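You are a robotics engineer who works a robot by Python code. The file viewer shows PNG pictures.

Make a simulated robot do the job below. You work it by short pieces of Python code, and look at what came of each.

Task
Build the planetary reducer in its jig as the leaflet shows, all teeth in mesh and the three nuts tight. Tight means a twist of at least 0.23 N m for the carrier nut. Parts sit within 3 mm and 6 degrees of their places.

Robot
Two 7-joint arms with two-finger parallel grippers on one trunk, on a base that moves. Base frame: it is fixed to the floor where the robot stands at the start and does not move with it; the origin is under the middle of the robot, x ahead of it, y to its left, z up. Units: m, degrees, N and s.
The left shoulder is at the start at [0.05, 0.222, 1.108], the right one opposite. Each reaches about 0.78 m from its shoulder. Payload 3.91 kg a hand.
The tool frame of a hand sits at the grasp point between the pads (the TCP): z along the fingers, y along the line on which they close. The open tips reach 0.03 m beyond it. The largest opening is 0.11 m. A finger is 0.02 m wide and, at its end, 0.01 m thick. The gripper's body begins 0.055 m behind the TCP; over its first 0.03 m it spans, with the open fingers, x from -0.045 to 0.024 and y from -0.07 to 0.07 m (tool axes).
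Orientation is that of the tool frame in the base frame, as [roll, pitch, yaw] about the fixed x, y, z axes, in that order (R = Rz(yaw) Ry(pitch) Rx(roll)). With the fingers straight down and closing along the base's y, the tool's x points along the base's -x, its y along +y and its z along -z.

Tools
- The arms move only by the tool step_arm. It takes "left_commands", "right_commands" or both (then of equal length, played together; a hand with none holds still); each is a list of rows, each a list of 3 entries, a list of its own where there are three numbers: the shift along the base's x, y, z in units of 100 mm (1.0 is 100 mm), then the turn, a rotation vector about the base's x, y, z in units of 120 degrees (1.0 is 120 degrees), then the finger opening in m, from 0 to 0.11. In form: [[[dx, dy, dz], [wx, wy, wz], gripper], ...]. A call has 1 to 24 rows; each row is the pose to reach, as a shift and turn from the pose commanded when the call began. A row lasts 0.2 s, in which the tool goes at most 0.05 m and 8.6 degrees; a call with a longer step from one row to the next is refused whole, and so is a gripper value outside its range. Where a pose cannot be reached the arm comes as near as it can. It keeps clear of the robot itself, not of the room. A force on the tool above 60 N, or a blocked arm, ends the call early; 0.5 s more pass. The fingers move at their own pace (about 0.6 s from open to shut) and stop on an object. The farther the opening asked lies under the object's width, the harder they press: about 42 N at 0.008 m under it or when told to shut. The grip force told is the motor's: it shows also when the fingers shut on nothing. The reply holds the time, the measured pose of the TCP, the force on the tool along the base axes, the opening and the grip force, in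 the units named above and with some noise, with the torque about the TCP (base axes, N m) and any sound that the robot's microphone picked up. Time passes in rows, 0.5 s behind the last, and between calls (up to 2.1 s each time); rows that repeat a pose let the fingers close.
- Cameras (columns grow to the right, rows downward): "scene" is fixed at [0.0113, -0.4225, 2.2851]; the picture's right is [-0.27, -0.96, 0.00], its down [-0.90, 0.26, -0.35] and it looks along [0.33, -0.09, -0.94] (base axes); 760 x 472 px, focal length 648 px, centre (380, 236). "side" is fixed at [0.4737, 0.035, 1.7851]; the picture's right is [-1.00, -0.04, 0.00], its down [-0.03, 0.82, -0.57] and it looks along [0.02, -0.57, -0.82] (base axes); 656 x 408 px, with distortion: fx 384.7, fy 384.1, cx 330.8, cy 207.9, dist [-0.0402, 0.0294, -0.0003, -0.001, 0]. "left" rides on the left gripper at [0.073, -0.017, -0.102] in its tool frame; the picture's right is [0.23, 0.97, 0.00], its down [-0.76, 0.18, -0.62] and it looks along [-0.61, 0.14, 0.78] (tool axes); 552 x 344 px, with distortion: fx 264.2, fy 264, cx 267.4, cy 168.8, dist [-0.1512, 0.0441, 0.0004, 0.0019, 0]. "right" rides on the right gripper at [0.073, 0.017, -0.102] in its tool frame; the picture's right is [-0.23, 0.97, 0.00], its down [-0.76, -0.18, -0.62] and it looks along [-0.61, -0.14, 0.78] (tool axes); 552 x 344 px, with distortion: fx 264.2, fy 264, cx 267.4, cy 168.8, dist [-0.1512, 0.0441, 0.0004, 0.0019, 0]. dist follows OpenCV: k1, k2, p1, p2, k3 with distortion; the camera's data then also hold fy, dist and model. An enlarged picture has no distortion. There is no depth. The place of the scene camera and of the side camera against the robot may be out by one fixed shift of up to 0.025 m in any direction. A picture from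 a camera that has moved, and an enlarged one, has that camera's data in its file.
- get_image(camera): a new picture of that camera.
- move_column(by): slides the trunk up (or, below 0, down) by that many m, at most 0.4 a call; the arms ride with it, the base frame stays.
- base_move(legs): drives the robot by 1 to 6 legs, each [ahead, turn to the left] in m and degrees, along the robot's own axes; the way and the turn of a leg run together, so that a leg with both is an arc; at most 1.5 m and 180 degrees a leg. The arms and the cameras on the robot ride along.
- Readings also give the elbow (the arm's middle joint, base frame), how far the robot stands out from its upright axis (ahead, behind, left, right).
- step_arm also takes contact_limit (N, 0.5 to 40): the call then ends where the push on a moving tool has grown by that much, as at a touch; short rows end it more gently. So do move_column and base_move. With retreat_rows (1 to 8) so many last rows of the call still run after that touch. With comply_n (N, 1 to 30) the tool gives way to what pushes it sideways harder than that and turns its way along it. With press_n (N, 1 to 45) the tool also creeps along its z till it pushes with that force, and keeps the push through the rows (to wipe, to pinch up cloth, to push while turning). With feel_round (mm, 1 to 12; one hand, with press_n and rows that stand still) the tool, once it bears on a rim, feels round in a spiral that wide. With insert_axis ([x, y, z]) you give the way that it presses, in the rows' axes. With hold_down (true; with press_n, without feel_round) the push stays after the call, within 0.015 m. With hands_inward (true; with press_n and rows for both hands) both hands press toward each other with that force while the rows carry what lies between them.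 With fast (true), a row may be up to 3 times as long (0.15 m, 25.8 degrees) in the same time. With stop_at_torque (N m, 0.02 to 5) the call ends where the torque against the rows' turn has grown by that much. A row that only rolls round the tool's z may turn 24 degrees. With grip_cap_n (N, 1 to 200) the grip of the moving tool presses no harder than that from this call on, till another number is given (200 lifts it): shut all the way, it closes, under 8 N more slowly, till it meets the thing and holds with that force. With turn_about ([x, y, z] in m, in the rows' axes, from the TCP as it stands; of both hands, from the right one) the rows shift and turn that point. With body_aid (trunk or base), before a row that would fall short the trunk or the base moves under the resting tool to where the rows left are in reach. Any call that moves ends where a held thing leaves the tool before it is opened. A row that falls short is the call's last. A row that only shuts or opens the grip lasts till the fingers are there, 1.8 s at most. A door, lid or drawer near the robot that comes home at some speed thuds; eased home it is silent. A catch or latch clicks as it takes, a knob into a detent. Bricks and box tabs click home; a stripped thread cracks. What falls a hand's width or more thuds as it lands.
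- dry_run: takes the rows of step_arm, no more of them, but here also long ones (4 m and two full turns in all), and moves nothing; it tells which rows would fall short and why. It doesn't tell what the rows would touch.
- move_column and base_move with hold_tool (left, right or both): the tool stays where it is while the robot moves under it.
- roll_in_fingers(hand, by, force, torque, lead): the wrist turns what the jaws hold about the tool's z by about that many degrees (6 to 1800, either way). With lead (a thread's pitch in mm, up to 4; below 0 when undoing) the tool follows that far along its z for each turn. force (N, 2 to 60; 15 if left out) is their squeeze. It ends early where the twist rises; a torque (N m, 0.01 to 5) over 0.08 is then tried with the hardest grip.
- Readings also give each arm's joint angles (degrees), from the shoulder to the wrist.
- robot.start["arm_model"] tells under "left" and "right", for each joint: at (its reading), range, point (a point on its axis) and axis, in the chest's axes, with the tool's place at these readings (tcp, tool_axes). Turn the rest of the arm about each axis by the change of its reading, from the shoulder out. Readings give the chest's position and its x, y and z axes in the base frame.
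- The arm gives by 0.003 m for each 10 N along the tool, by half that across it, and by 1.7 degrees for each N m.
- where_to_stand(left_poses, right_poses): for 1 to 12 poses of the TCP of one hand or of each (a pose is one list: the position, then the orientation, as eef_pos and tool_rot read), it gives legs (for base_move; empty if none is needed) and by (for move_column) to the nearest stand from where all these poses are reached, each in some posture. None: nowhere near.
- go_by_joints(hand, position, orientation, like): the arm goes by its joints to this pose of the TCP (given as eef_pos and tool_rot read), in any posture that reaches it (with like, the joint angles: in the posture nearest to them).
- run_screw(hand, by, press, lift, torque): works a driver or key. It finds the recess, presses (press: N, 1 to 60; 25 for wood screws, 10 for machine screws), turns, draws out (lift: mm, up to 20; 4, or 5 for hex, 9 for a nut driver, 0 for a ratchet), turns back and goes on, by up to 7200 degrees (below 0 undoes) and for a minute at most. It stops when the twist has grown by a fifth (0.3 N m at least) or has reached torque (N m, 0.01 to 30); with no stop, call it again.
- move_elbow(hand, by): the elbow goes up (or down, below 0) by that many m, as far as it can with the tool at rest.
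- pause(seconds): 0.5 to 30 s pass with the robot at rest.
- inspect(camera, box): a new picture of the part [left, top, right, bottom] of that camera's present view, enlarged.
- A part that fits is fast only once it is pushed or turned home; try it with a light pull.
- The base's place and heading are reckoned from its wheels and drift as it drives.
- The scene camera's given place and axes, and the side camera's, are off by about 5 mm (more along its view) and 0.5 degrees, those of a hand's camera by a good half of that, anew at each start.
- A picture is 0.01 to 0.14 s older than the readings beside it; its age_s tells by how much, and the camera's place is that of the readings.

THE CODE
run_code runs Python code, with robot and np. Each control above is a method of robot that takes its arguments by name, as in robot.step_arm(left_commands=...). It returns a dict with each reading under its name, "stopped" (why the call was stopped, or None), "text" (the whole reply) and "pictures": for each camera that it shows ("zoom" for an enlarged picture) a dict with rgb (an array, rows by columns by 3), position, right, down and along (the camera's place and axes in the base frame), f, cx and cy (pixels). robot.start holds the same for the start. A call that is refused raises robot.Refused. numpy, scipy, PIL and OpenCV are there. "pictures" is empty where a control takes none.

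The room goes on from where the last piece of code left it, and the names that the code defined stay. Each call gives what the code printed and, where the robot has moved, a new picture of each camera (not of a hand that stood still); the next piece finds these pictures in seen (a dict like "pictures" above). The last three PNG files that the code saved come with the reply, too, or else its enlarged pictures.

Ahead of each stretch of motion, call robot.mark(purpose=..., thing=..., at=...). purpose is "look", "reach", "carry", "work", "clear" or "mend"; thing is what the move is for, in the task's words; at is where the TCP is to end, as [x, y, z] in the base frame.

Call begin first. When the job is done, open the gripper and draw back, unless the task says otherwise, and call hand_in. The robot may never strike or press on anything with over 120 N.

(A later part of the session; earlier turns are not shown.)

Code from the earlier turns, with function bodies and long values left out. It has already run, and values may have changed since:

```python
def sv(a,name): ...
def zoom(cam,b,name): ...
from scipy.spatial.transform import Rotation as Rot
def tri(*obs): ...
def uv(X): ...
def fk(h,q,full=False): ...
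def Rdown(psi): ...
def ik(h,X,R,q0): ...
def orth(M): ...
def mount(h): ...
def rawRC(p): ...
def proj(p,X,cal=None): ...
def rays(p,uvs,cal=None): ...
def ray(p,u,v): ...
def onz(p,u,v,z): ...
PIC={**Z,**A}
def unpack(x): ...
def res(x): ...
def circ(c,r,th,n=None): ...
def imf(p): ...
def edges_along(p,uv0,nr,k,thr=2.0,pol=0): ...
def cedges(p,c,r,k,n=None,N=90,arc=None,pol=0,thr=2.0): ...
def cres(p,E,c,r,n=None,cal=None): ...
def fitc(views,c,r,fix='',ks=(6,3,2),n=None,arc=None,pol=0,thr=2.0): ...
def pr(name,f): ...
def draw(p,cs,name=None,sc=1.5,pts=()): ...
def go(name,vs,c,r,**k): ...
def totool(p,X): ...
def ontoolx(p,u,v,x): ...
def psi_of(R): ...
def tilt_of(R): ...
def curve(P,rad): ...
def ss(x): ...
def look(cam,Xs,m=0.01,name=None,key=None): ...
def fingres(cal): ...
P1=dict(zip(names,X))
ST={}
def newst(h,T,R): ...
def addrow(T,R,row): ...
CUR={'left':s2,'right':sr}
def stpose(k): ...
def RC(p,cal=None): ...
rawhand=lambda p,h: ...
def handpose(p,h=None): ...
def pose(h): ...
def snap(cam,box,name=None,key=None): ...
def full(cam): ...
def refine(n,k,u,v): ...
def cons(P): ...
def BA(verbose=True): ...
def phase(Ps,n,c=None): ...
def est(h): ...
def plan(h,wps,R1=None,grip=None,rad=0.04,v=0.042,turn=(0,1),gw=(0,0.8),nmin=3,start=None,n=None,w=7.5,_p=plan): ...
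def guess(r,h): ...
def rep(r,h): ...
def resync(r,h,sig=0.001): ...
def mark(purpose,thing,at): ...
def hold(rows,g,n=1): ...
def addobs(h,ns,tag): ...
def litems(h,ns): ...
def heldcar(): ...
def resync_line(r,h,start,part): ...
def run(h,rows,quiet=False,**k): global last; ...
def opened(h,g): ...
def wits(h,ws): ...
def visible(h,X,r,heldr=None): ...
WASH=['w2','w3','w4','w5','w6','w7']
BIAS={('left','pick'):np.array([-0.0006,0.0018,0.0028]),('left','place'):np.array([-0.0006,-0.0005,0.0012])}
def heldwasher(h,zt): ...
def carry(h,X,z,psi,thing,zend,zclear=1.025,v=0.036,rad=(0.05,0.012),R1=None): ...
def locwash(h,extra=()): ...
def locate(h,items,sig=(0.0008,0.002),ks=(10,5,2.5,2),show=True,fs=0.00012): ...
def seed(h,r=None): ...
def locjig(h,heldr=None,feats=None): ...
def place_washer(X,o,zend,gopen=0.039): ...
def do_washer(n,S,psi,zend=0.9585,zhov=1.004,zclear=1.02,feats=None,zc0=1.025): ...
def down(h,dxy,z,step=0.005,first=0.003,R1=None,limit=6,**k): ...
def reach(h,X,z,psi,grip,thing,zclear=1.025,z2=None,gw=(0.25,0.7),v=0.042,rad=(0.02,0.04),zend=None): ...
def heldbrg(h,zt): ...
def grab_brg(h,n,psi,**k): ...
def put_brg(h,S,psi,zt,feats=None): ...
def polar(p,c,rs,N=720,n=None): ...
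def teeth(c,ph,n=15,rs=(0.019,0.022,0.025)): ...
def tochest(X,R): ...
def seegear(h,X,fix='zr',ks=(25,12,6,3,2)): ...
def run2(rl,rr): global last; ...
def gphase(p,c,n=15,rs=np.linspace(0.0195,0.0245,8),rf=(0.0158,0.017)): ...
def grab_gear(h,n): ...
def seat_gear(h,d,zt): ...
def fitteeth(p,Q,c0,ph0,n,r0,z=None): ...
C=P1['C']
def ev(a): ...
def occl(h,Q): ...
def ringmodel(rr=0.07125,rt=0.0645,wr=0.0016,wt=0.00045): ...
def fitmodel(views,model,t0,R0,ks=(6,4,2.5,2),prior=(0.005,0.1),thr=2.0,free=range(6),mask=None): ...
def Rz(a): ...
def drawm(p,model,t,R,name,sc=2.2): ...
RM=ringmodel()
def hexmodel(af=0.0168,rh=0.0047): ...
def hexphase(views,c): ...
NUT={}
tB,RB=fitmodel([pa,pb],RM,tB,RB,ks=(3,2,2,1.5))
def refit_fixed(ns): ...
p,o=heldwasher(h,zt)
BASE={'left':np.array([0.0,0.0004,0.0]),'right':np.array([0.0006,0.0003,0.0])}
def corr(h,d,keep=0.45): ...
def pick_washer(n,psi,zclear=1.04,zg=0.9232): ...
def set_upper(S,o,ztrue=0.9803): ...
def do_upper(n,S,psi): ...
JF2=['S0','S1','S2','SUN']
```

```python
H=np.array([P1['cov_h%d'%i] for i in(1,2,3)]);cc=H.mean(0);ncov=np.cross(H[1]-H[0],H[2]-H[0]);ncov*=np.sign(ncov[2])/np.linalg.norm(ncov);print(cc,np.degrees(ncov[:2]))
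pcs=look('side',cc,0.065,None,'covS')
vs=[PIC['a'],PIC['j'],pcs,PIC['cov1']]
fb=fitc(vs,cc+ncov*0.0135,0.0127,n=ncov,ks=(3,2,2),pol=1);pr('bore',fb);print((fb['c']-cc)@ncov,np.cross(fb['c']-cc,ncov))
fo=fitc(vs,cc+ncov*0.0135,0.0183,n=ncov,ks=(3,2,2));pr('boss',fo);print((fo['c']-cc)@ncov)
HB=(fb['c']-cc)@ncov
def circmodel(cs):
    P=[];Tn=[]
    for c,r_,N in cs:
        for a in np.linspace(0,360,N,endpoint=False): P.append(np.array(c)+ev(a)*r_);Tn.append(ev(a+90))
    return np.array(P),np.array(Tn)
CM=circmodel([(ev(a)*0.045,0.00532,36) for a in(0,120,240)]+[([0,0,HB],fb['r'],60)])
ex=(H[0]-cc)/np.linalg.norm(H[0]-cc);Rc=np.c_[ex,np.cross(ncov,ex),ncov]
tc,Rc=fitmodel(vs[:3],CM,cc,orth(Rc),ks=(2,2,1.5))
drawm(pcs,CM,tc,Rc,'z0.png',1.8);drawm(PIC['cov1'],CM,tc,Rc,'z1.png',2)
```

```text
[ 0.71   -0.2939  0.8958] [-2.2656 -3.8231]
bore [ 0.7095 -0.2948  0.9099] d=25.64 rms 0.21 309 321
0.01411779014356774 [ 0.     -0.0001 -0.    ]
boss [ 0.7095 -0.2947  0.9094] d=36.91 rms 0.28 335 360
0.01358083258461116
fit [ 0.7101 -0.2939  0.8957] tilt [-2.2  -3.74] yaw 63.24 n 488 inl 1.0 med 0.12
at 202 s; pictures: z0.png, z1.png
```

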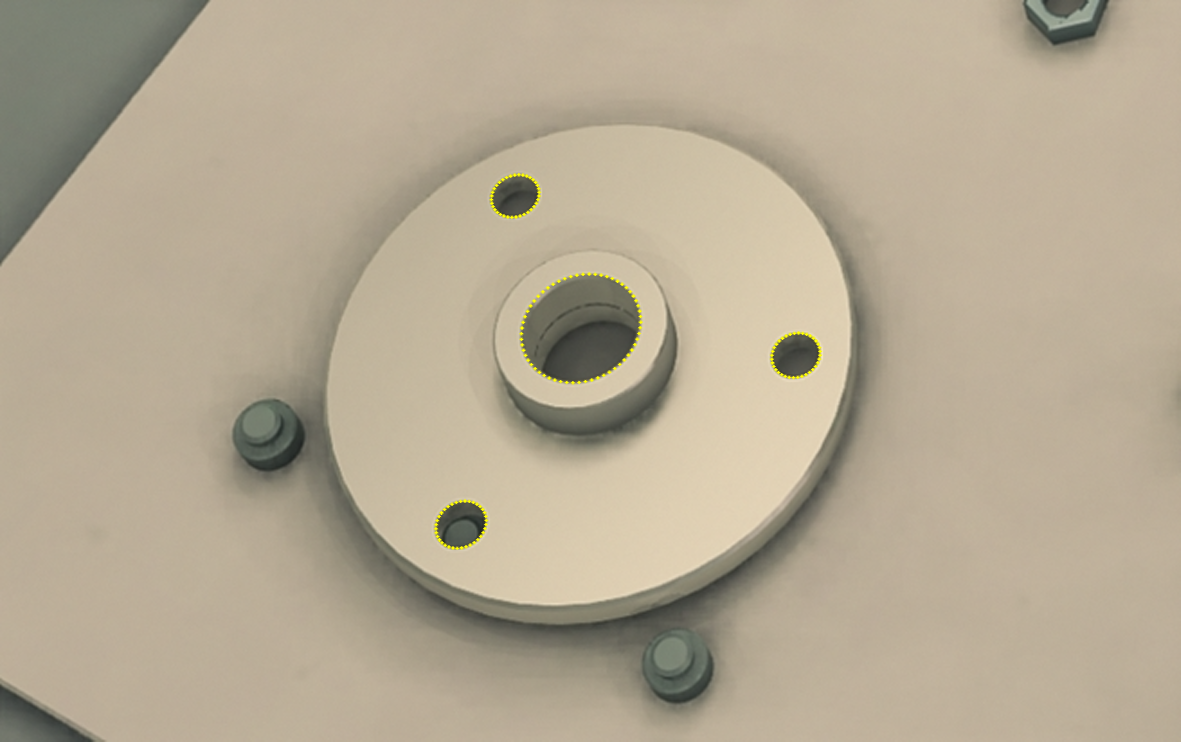

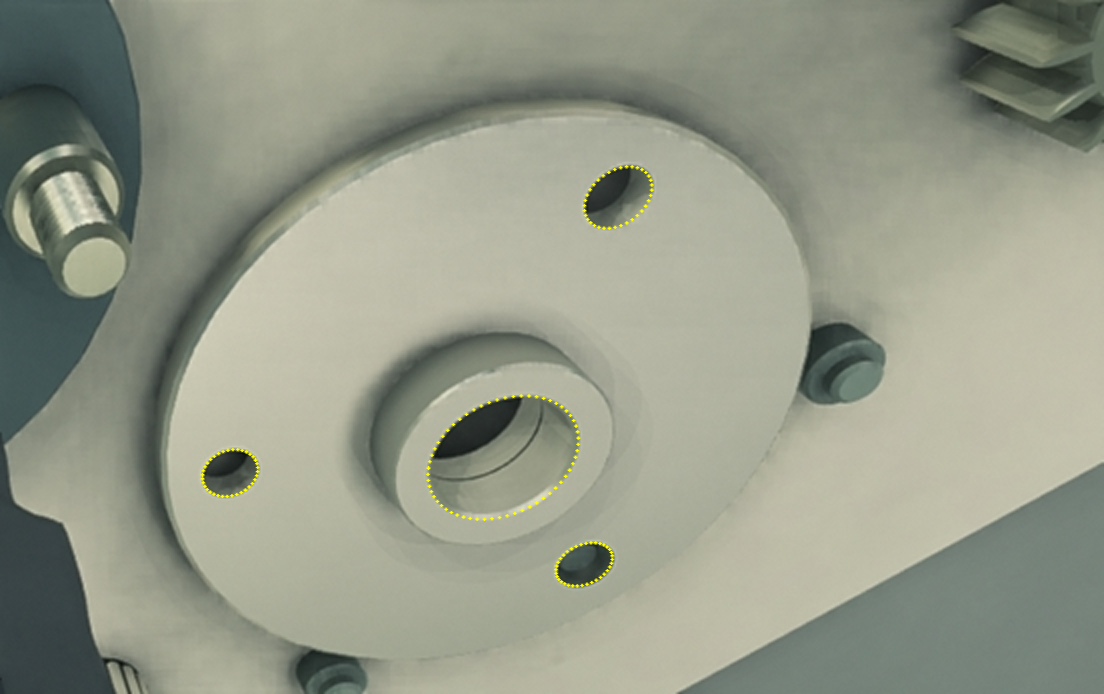

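```python
h='left';ncov=Rc[:,2];Rg=Rc@Rdown(0);Tg=tc+ncov*0.0338;T,R=pose(h)
mark('reach','cover',Tg)
c=Tg+ncov*0.003-BIAS[h,'pick']
rw=plan(h,[[T[0],T[1],1.04],c+ncov*0.08,c],Rg,grip=0.054,rad=[0.015,0.04],gw=(0.25,0.7),turn=(0.25,0.85))
print(robot.dry_run(left_commands=rw)['text']);r=run(h,rw)
seed(h);p=snap(h,[130,20,420,200],None,'cov2')
t1,R1=fitmodel([p],CM,tc,Rc,ks=(10,5,3,2),prior=(0.002,0.004));Te,Re=est(h);print(totool(p,t1)*1000,np.degrees(Rot.from_matrix((R1@Rdown(0))@Re.T).as_rotvec()))
drawm(p,CM,t1,R1,'z0.png',2)
```

```text
every row is in reach
left t 206.9 stop: None CMD [ 0.7087 -0.2969  0.9324] psi 63.24 read-CMD [-0.5  0.9  0.4] [0.1 0.2 0.1] F [0.0, -0.1, 1.1] M [0.0, 0.01, 0.02] w 0.054 g 0.0 q [ 108.   56. -112.   88.  -84.   85.  -64.]
fit [ 0.7093 -0.2922  0.8963] tilt [-2.27 -3.65] yaw 63.19 n 158 inl 0.92 med 0.16
[-1.0657  0.7436 36.7103] [-0.1994 -0.1736 -0.111 ]
at 207 s; pictures: scene, left, side, z0.png
```

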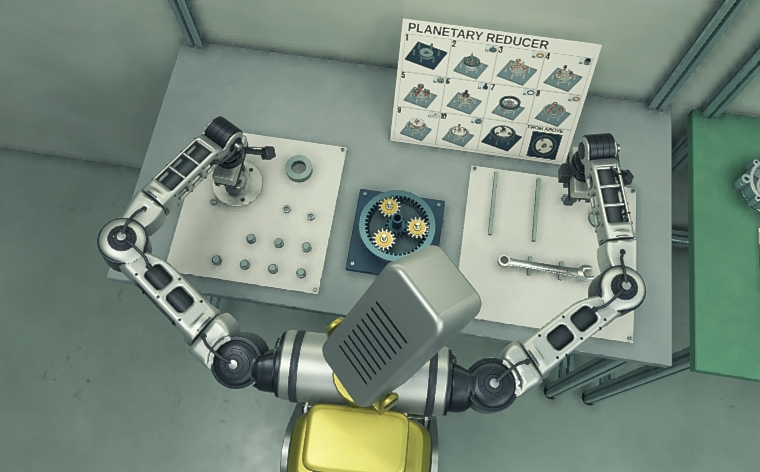

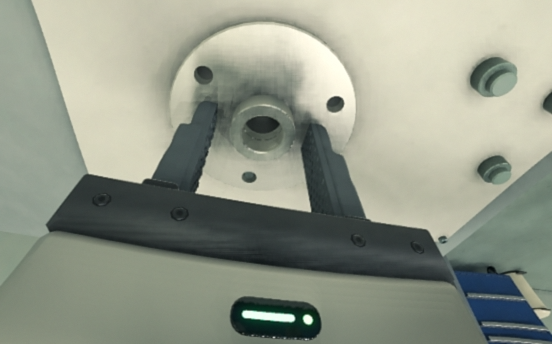

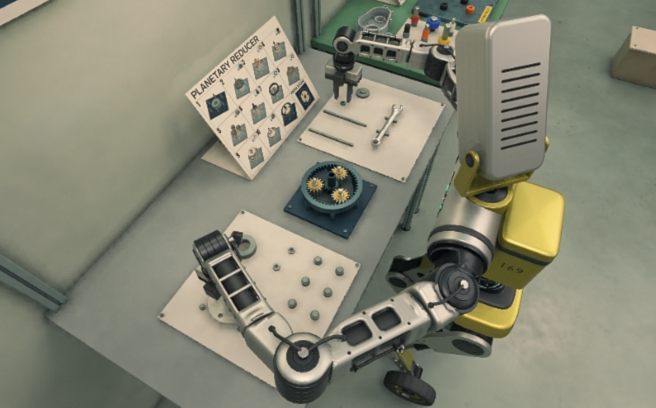

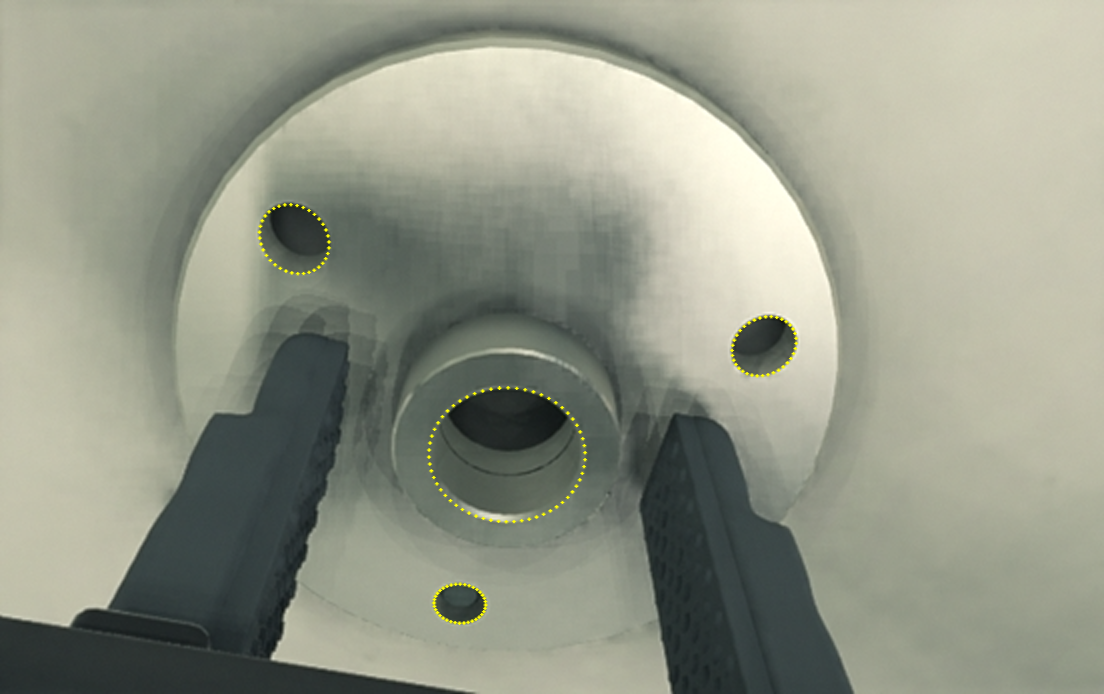

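```python
pa,pb=refit_fixed(['S0','S1','S2','SUN'])
pb=look('side',np.r_[C[:2],0.95],0.088,None,'j4b');pa=look('scene',np.r_[C[:2],0.95],0.088,None,'j4a')
tB,RB=fitmodel([pa,pb],RM,tB,RB,ks=(2,2,1.5));print((tB-C)*1000)
for s_ in('S0','S1','S2'):
    X=np.r_[P1[s_][:2],0.9513];f=fitc([pa,pb],X,0.0165,ks=(2,2),arc=(180,120));print(s_,'washer',((f['c']-X)*1000).round(2),f['r'],f['n'])
f=fitc([pa,pb],P1['SUN'],0.0083,fix='r',ks=(2,2),pol=1);print('sun top',f['c'])
draw(pa,[],'z1.png',1.8);draw(pb,[],'z2.png',2)
CY=phase([P1['S%d'%i] for i in range(3)],3);CS=np.mean([P1['S%d'%i] for i in range(3)],0);print(CY,CS)
o=totool(p,t1);dl=Re@(o-[0,0,0.0338]);T,R=pose(h)
r=run(h,hold(plan(h,[T+dl*0.85],n=2,grip=0.046),0.0));assert 0.034<r['left_width']<0.040
seed(h);p=snap(h,[130,20,420,200],None,'cov3');Te,Re=est(h)
t1,R1=fitmodel([p],CM,Te+Re@[0,0,0.034],R1,ks=(8,5,3,2),prior=(0.002,0.01));covT=totool(p,t1);covR=Re.T@R1;print(covT*1000,np.degrees(Rot.from_matrix((R1@Rdown(0))@Re.T).as_rotvec()))
drawm(p,CM,t1,R1,'z0.png',2)
```

```text
S0 [-0.05  0.01  0.  ] 179 180
S1 [-0.05  0.01  0.  ] 180 180
S2 [-0.06 -0.01  0.  ] 178 178
SUN [0.1  0.09 0.  ] 180 180
fit [ 0.4841 -0.6123  0.9483] tilt [ 0.13 -0.18] yaw 28.21 n 809 inl 0.99 med 0.24
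[-1.0865 -0.5335  5.0046]
S0 washer [0.16 0.29 0.09] 0.017054527299342967 73
S1 washer [-0.3   0.08  0.23] 0.01706294739724655 70
S2 washer [-0.24  0.22 -0.39] 0.017088892982987165 74
sun top [ 0.4849 -0.6113  0.9884]
4.275181945957347 [ 0.4852 -0.6117  0.9713]
left t 208.3 stop: None CMD [ 0.7086 -0.2956  0.93  ] psi 63.24 read-CMD [-0.9  1.  -0.3] [-0.  -0.2  0.2] F [-1.7, -0.4, 0.6] M [0.01, 0.1, -0.02] w 0.0376 g 41.9 q [ 108.   56. -112.   89.  -84.   85.  -64.]
fit [ 0.7091 -0.2924  0.8959] tilt [-2.63 -3.45] yaw 63.54 n 160 inl 0.96 med 0.19
[-0.0455  0.0447 33.8722] [-0.2825 -0.327   0.14  ]
at 208 s; pictures: scene, left, side, z1.png, z2.png, z0.png
```

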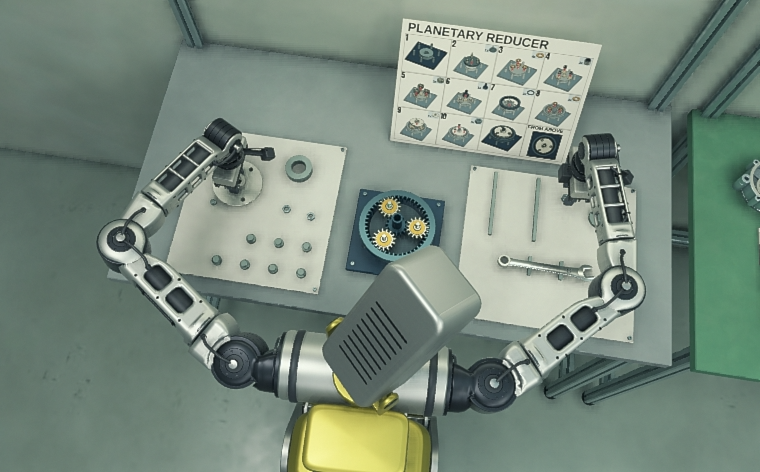

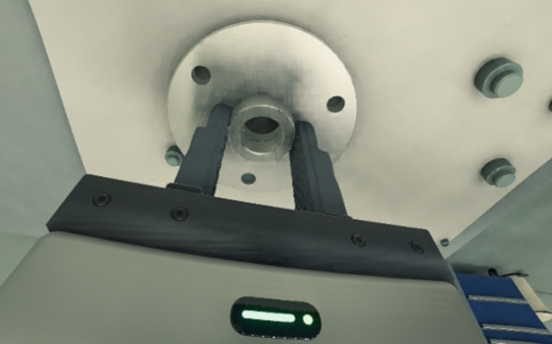

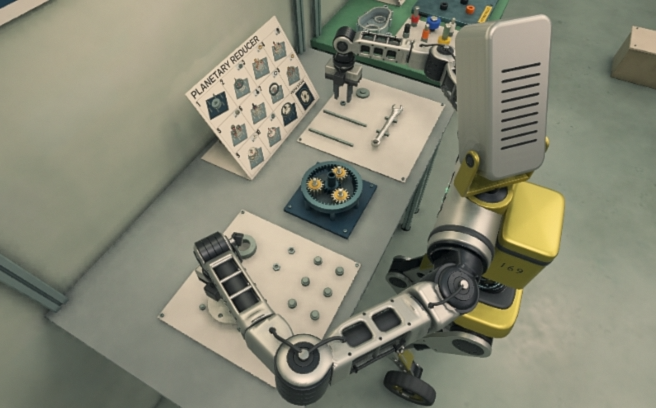

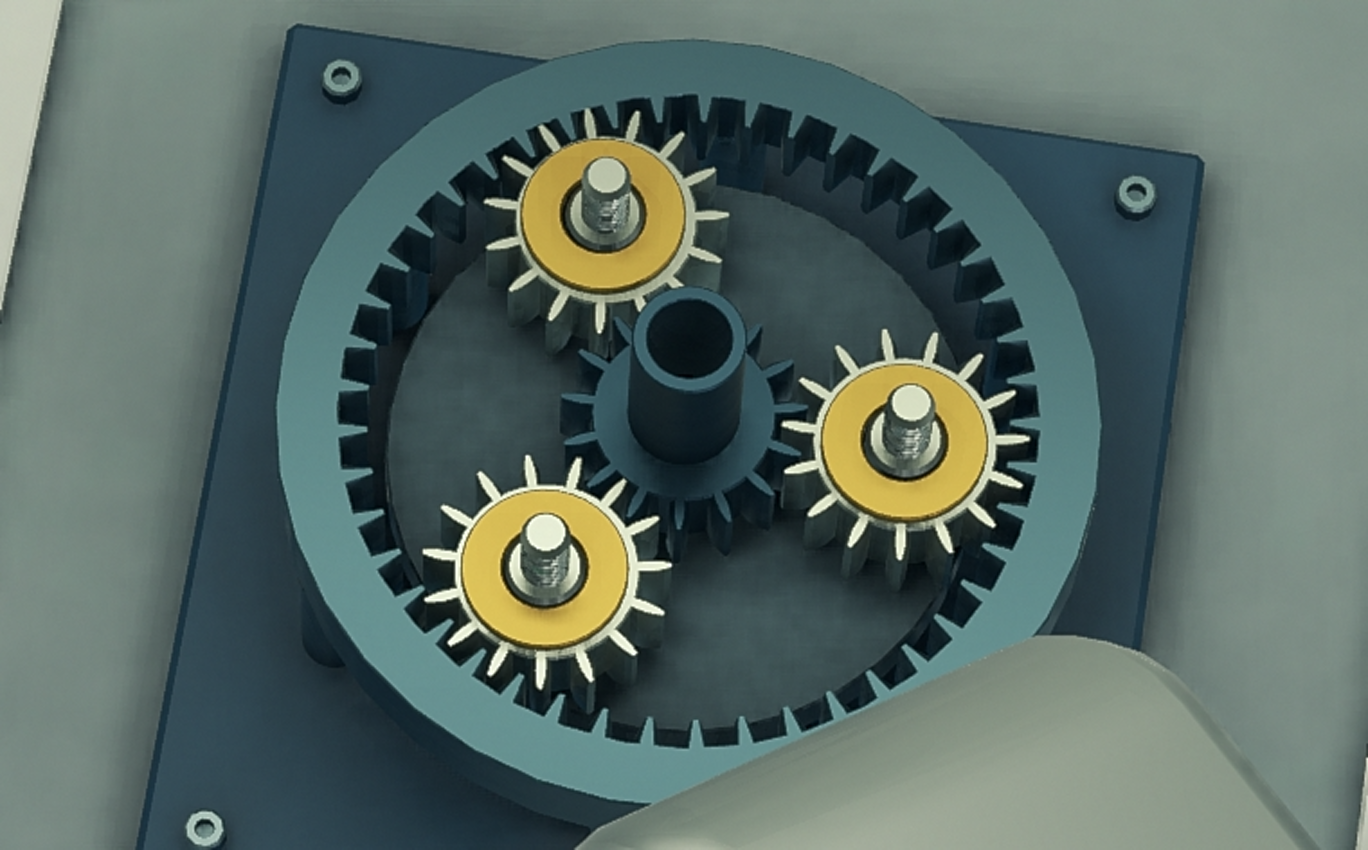

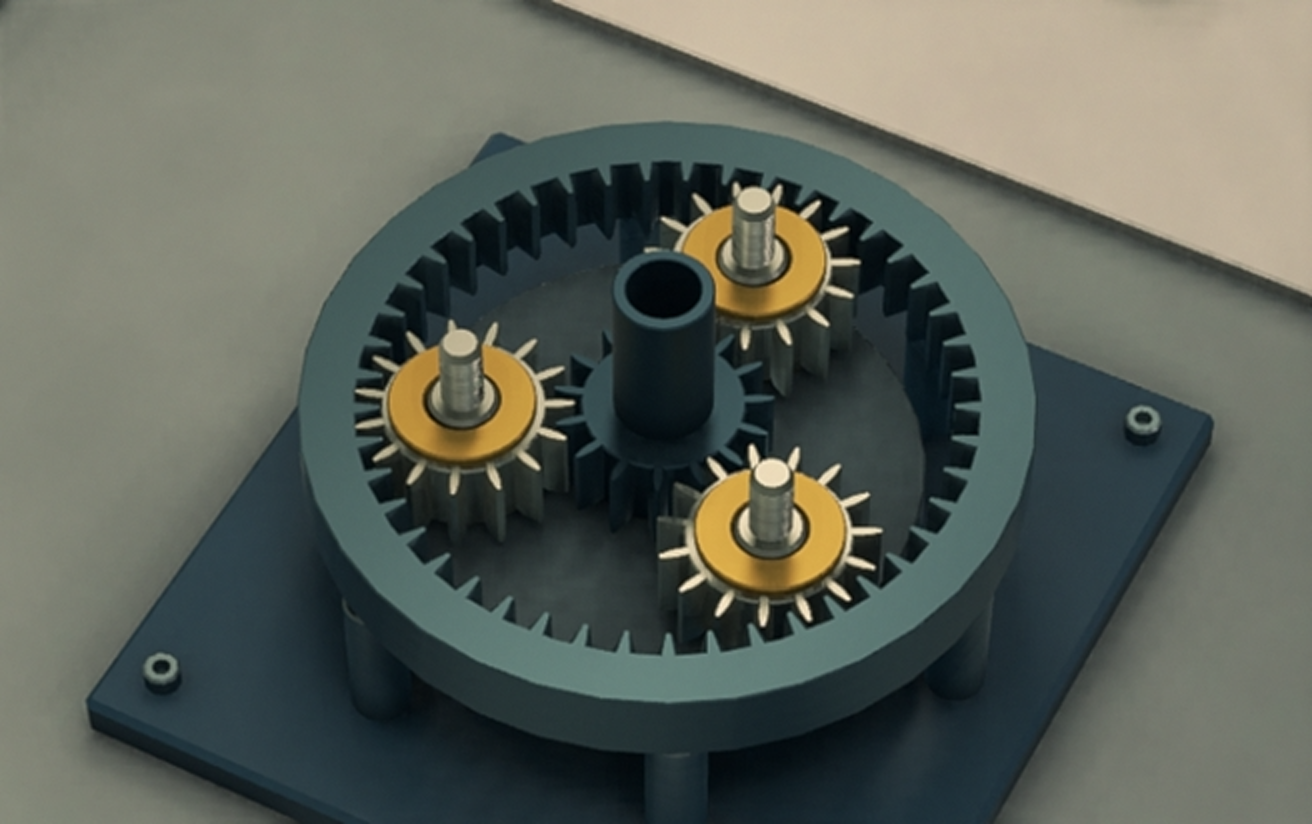

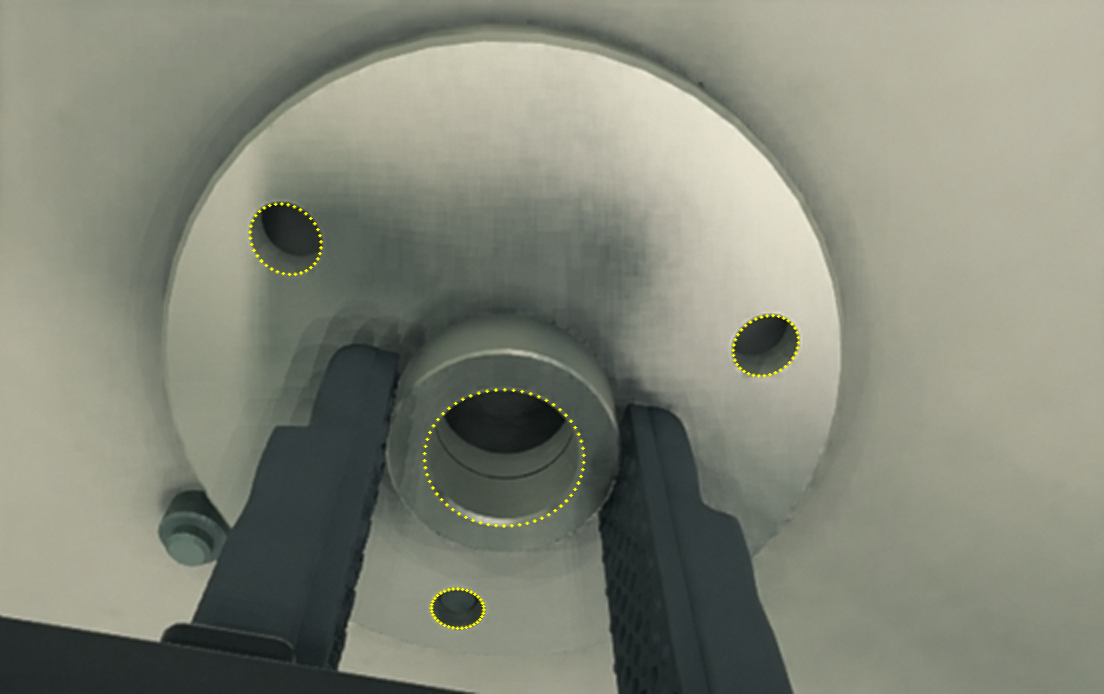

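```python
Rt=Rz(CY)@covR.T;Tt=np.r_[CS[:2],0.9884+0.004+0.008]-Rt@covT;print(Tt,tilt_of(Rt),psi_of(Rt))
mark('carry','cover',[Tt[0],Tt[1],0.9932])
T,R=pose(h);c=Tt-[0,0.0004,0]
rw=plan(h,[T+ncov*0.13,[c[0],c[1],1.068],c],Rt,rad=[0.07,0.014],v=0.036,turn=(0.22,0.8));print(len(rw),robot.dry_run(left_commands=rw[:24])['text'])
r=run(h,rw)
def locring(h,boxes,extra=None,mask=None):
    # hand's true pose from the seated ring's teeth (and optional circles)
    seed(h);st=ST[CUR[h]];ps_=[snap(h,b) for b in boxes]
    t,R=fitmodel(ps_,RM,tB,RB,ks=(6,4,2.5,2),prior=(0.001,0.002),mask=mask)
    dR=RB@R.T;T,Rt=est(h);Tn=tB+dR@(T-t);st['d']=np.r_[Tn-st['T'],Rot.from_matrix(dR@Rt@st['R'].T).as_rotvec()]
    print('loc by ring',(st['d'][:3]*1000).round(2),np.degrees(st['d'][3:]).round(2));return ps_
seed(h);p=snap(h,[90,0,460,230],None,'cov4');Te,Re=est(h)
drawm(p,RM,tB,RB,'z0.png',2.2)
pb=look('side',np.r_[C[:2],0.985],0.08,'z1.png','cov4s');pa=look('scene',np.r_[C[:2],0.985],0.08,'z2.png','cov4c')
```

```text
[ 0.4851 -0.612   1.0343] [0.0747 0.4136] 4.102565723341232
23 every row is in reach
left t 213.3 stop: None CMD [ 0.4851 -0.6124  1.0343] psi 4.10 read-CMD [-0.   0.9 -0.4] [-0.1 -0.1  0.2] F [0.0, 0.3, -1.9] M [0.0, 0.01, 0.0] w 0.0376 g 41.7 q [114.   9. -96.  88. -66.  89. -75.]
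at 213 s; pictures: scene, left, side, z0.png, z1.png, z2.png
```

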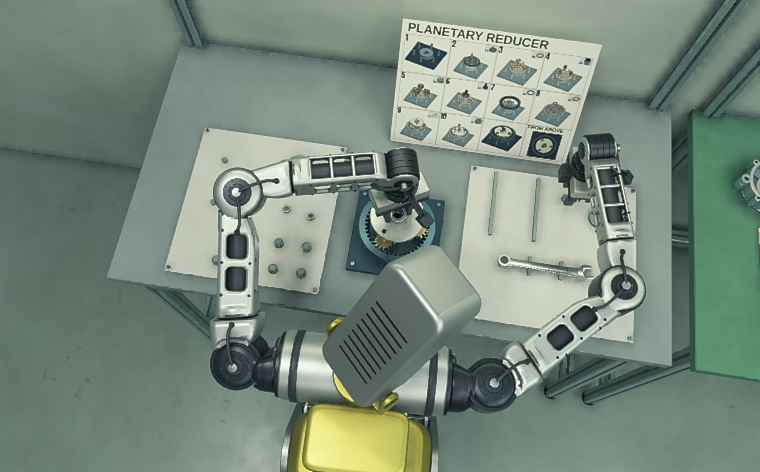

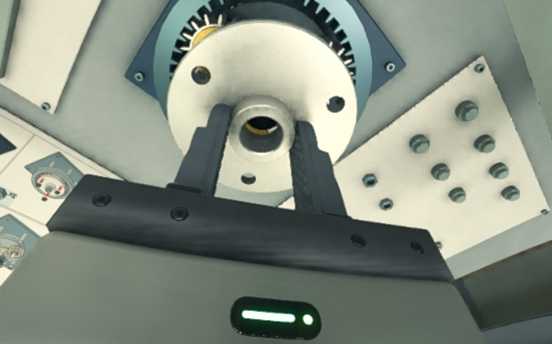

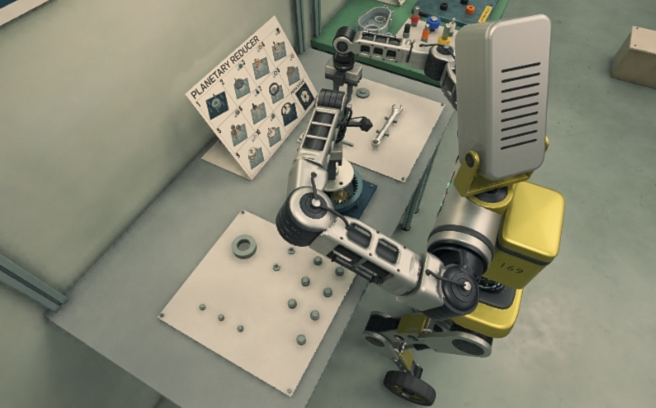

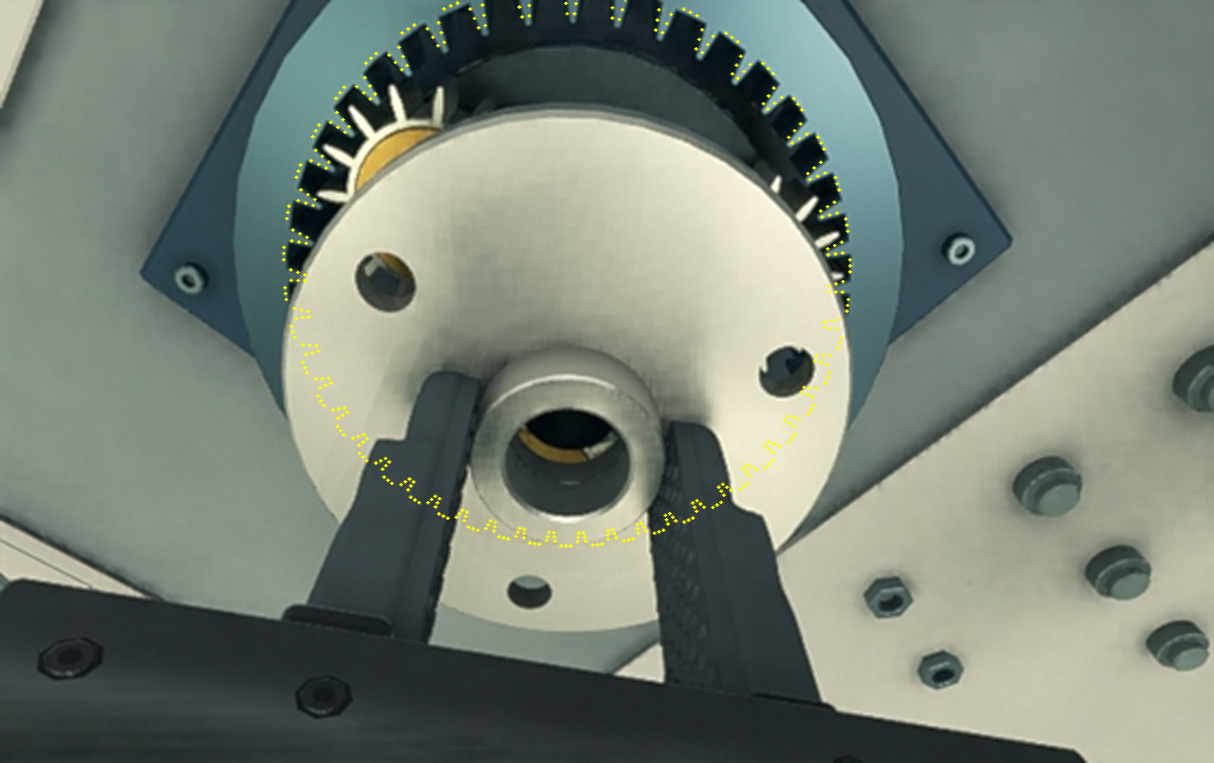

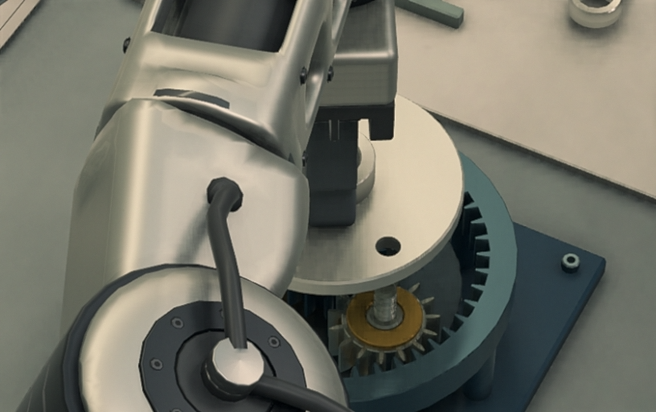

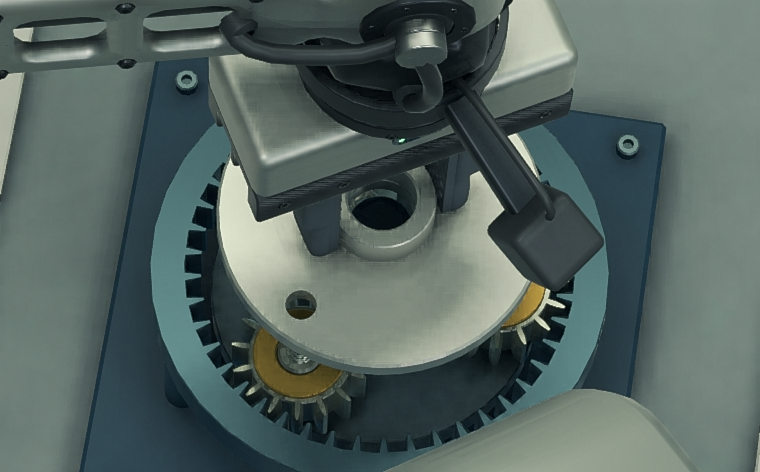

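```python
def covmask(p,X):
    T,R=est(p['cam']);Cc=RC(p)[1];zc=(T+R@covT)[2];out=np.ones(len(X),bool)
    for z in(zc,zc-0.008):
        Y=Cc+(X-Cc)*((z-Cc[2])/(X[:,2]-Cc[2]))[:,None];out&=np.linalg.norm((Y-(T+R@covT))[:,:2],axis=1)>0.0585
    return out
def covstate():
    global covT,covR
    ps_=locring(h,[[140,0,280,88],[250,0,400,94],[130,20,420,200]],mask=covmask);Te,Re=est(h);p=ps_[-1]
    t1,R1=fitmodel([p],CM,Te+Re@covT,Re@covR,ks=(4,3,2),prior=(0.001,0.005));covT=totool(p,t1);covR=Re.T@R1
    for i in range(3): print('hole',i,((P1['S%d'%i]-(t1+R1@(ev(120*i)*0.045-[0,0,0.008])))*1000).round(2))
    print('sun',((P1['SUN']-(t1-R1[:,2]*0.008))*1000).round(2));drawm(p,CM,t1,R1,'z0.png',2);return t1,R1
t1,R1=covstate()
```

```text
fit [ 0.4847 -0.6117  0.9476] tilt [ 0.11 -0.19] yaw 28.24 n 230 inl 0.99 med 0.27
loc by ring [-0.55  0.27  0.3 ] [-0.09 -0.03  0.11]
fit [ 0.4847 -0.6119  1.0006] tilt [-0.03 -0.06] yaw 4.41 n 153 inl 0.89 med 0.19
hole 0 [  0.46   0.07 -21.27]
hole 1 [  0.56   0.25 -21.38]
hole 2 [  0.38   0.22 -21.17]
sun [ 0.19  0.49 -4.28]
at 213 s; pictures: z0.png
```

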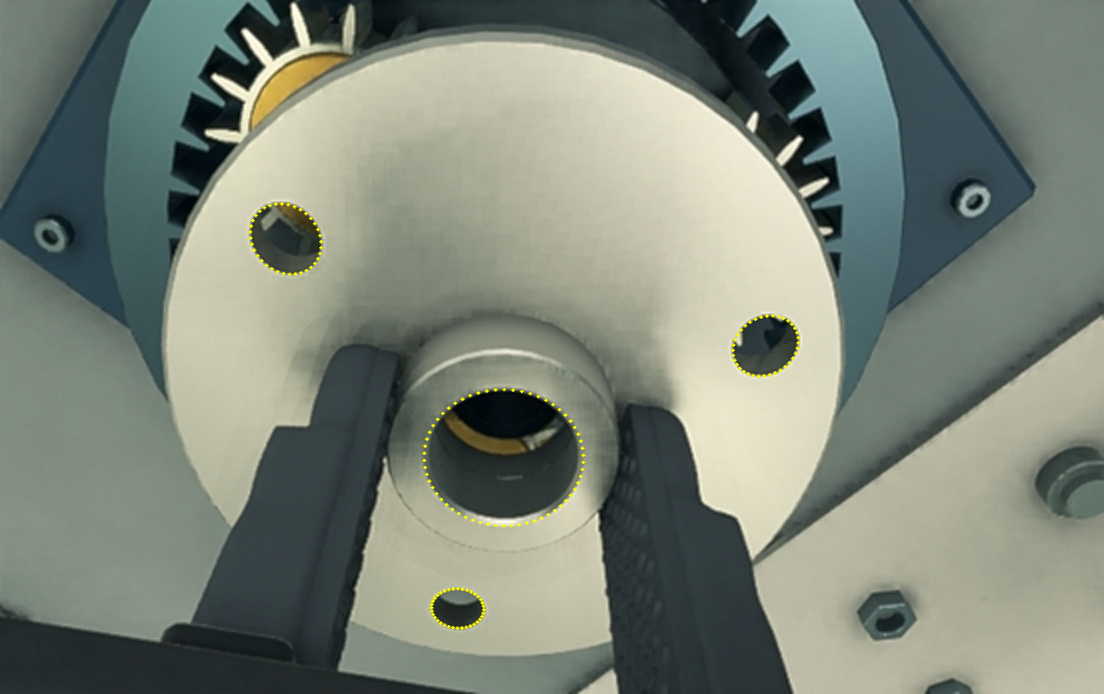

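```python
r=down(h,[0.0002,0.00015],0.9915,first=0.003,limit=7,step=0.005,R1=Rz(-0.1)@pose(h)[1])
t1,R1=covstate()
```

```text
left t 216.0 stop: stopped in row 9 (left hand): the force on the tool changed by as much as was asked; the commanded pose now lies on the row's line, as far along as the tool got CMD [ 0.4853 -0.6123  0.9937] psi 4.00 read-CMD [0.8 1.6 0. ] [-0.3 -0.1  0.3] F [-0.6, 0.6, 0.2] M [-0.06, 0.02, -0.03] w 0.0376 g 41.5 q [110.   9. -98.  91. -70.  85. -74.]
   > stopped in row 9 (left hand): the force on the tool changed by as much as was asked; the commanded pose now lies on the row's line, as far along as the tool got
fit [ 0.485  -0.6115  0.9473] tilt [ 0.1  -0.21] yaw 28.26 n 351 inl 0.95 med 0.39
loc by ring [0.05 0.86 0.97] [-0.26 -0.03  0.15]
fit [ 0.4853 -0.6114  0.9607] tilt [-0.05 -0.12] yaw 4.32 n 125 inl 0.84 med 0.3
hole 0 [-0.14 -0.42 18.64]
hole 1 [-0.1  -0.36 18.51]
hole 2 [-0.16 -0.38 18.8 ]
sun [-0.41 -0.08 35.64]
at 216 s; pictures: scene, left, side, z0.png
```

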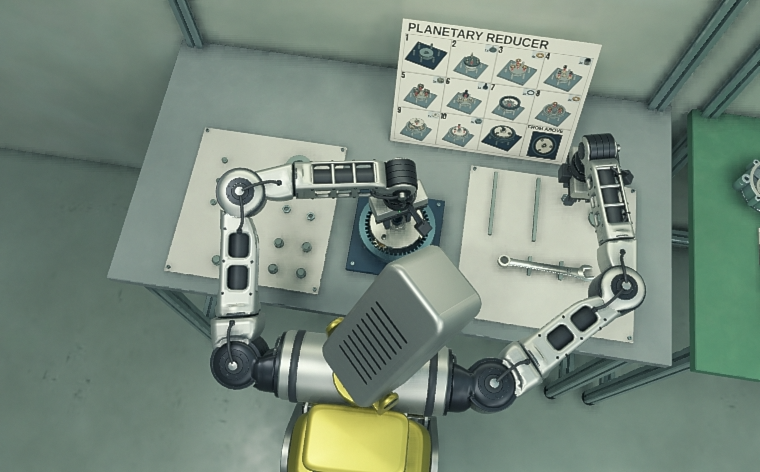

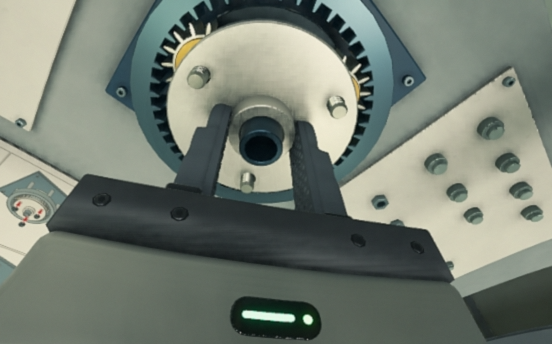

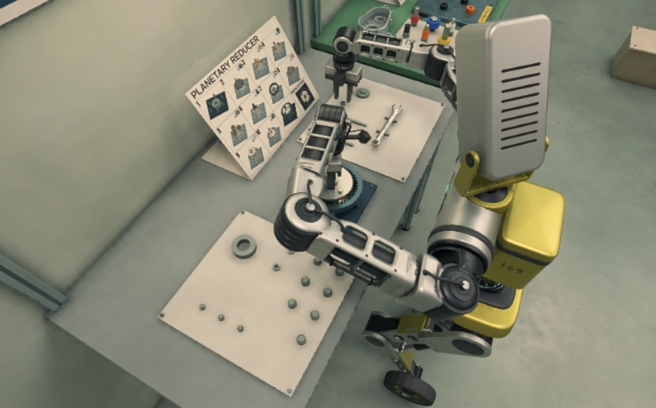

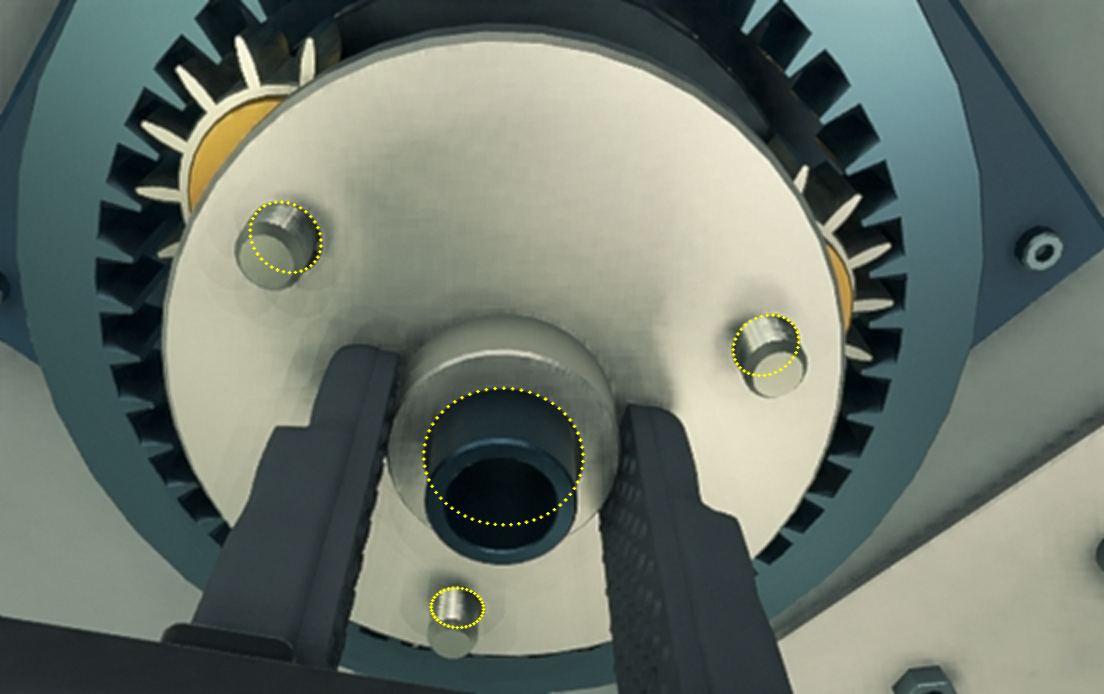

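```python
def seenut(h,X,ph,free=(0,1,5)):
    p=look(h,X,0.016);t,R=fitmodel([p],HM2,np.array(X),Rz(ph),ks=(25,12,6,3),free=free,thr=1.0);o=totool(p,t);print('nut in tool',o*1000,'flats',(np.degrees(np.arctan2(R[1,0],R[0,0]))-psi_of(est(h)[1])-90+30)%60-30);return p,t,R,o
HM2=hexmodel(0.0162,0.005)
mark('clear','cover',pose('left')[0]+[0,0,0.06]);r=run('left',opened('left',0.046))
seed('right');n3,ph3=NUT['nut3'];p,t,R,o=seenut('right',n3,ph3);drawm(p,HM2,t,R,'z0.png',2)
```

```text
left t 216.7 stop: None CMD [ 0.4853 -0.6123  0.9937] psi 4.00 read-CMD [ 0.6  2.1 -0.6] [-0.4 -0.1  0.2] F [0.2, 0.2, -0.8] M [0.02, 0.01, -0.01] w 0.0465 g 0.1 q [110.   9. -98.  91. -70.  85. -74.]
fit [ 0.4595 -1.0155  0.892 ] tilt [0. 0.] yaw 39.08 n 47 inl 0.66 med 0.77
nut in tool [-0.5098  1.6283 43.5719] flats 0.05870532554749275
at 217 s; pictures: scene, left, side, z0.png
```

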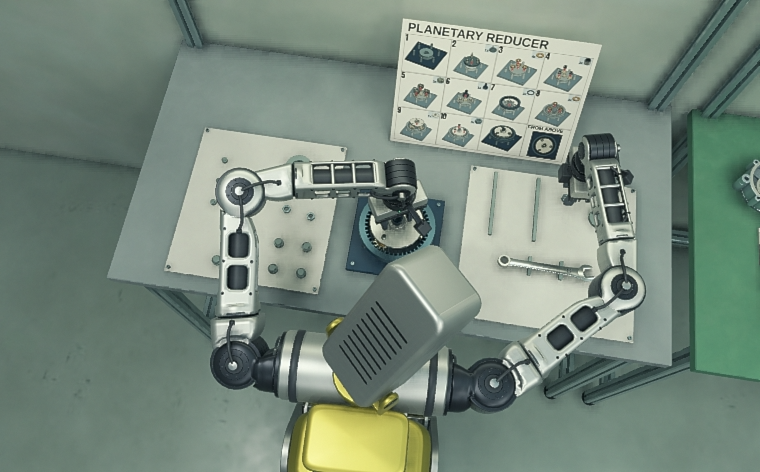

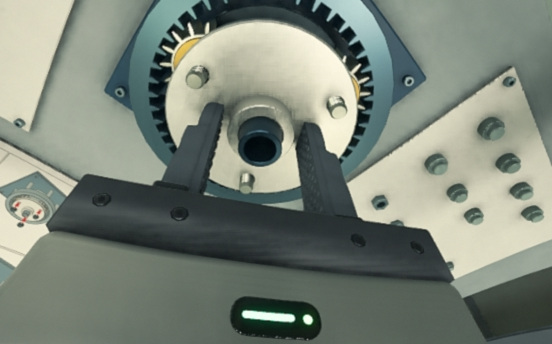

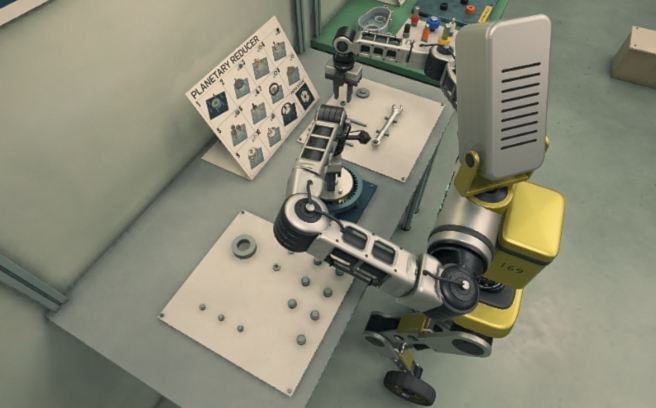

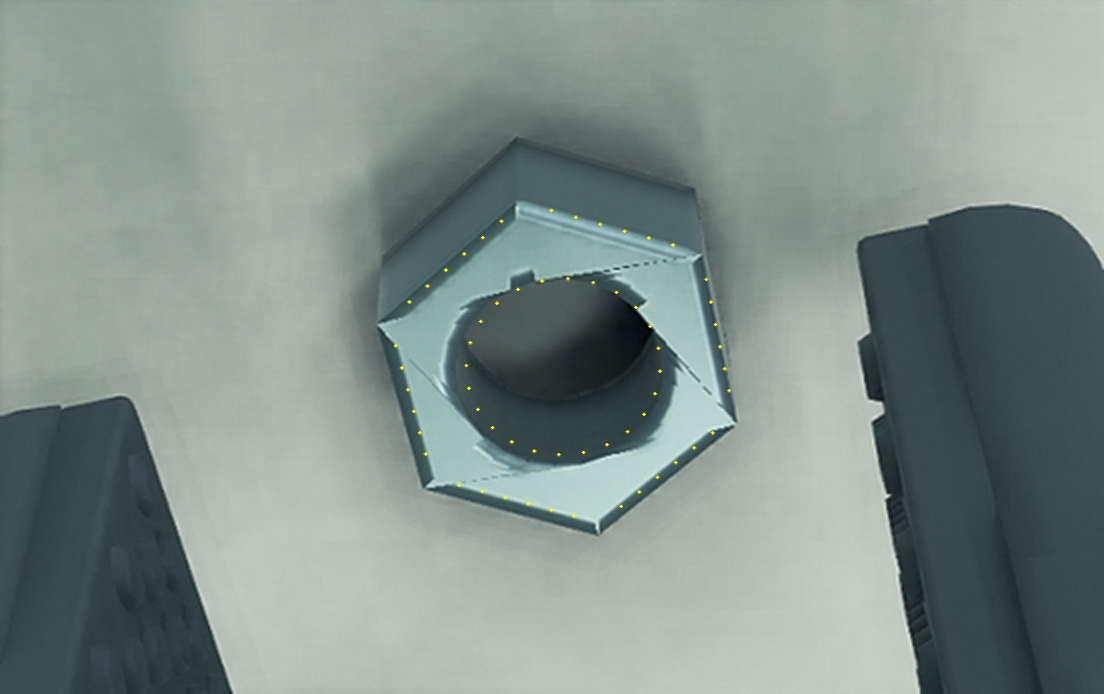

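```python
def hexmodel2():
    P=[];Tn=[]
    for k in range(6):
        for t in np.linspace(-0.0035,0.0035,8): P.append(ev(60*k)*0.0085+ev(60*k+90)*t-[0,0,0.0005]);Tn.append(ev(60*k+90))
    return np.array(P),np.array(Tn)
HM2=hexmodel2()
def seenut(h,X,ph,free=(0,1,5),ks=(25,12,5,3)):
    p=look(h,X,0.016);t,R=fitmodel([p],HM2,np.array(X),Rz(ph),ks=ks,free=free,thr=1.0);o=totool(p,t);print('nut in tool',o*1000,'flats',(np.degrees(np.arctan2(R[1,0],R[0,0]))-psi_of(est(h)[1])-90+30)%60-30);return p,t,R,o
p,t,R,o=seenut('right',t,ph3,ks=(6,4,3));drawm(p,HM2,t,R,'z0.png',2)
TL=pose('left')[0];TR=pose('right')[0];n2,ph2=NUT['nut2'];n2[2]=0.892
Te,Re=est('right');d=corr('right',np.r_[t[:2],0.9178]-Te);print(d*1000)
cL=np.array([n2[0],n2[1],0.932])
rl=plan('left',[[TL[0],TL[1],1.04],[cL[0],cL[1],1.025],cL],Rdown(56),grip=0.032,rad=[0.015,0.04],turn=(0.3,0.9),gw=(0.3,0.7),n=16)
rr=hold(plan('right',[TR+d],grip=0.026,n=5),0.026,len(rl)-5)
mark('reach','nut',TR+d)
r=run2(rl,rr)
seed('right');p,t,R,o=seenut('right',t,ph3);drawm(p,HM2,t,R,'z1.png',2)
pa,pb=refit_fixed(['S0','S1','S2','SUN'])
tc,Rc=fitmodel([pa,pb],circmodel([([0,0,HB],0.0128,60),([0,0,HB-0.0003],0.01845,60),([0,0,0],0.0564,120)]),np.r_[CS[:2],0.960],np.eye(3),ks=(3,2,1.5),free=[0,1,2,3,4]);draw(pb,[(tc,0.0564),(tc+[0,0,HB],0.0128)],'z2.png',2);
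```

```text
fit [ 0.46   -1.0151  0.892 ] tilt [0. 0.] yaw 39.16 n 48 inl 1.0 med 0.14
nut in tool [-1.0771  1.2952 43.5714] flats 0.13439758275364966
[ -0.6114   0.8116 -17.4807]
left t 220.6 stop: None CMD [ 0.5825 -0.4363  0.932 ] psi 56.00 read-CMD [-0.6  1.1  0.5] [-0.  -0.1  0. ] F [0.7, -0.5, 0.1] M [-0.02, 0.01, -0.01] w 0.0324 g 0.0 q [ 109.   43. -110.  108.  -79.   80.  -40.]
right t 220.6 stop: None CMD [ 0.4593 -1.0149  0.9175] psi 69.10 read-CMD [-0.7 -1.1  0.8] [-0.1 -0.  -0. ] F [0.2, 0.6, 0.7] M [-0.02, -0.01, 0.02] w 0.0256 g 0.0 q [ 90.  53. -90.  65.  90. -91. -80.]
fit [ 0.4592 -1.0152  0.892 ] tilt [0. 0.] yaw 39.09 n 48 inl 0.98 med 0.17
nut in tool [-1.0827 -0.31   26.3173] flats 0.0014992731774157164
S0 [0.05 0.   0.  ] 140 180
S1 [-0.04  0.01  0.  ] 179 179
S2 [-0.05  0.01  0.  ] 165 179
SUN [0.05 0.01 0.  ] 180 180
fit [ 0.4859 -0.6117  0.9599] tilt [-1.02  1.58] yaw 0.01 n 421 inl 0.68 med 0.57
at 221 s; pictures: scene, right, left, side, z0.png, z1.png, z2.png
```

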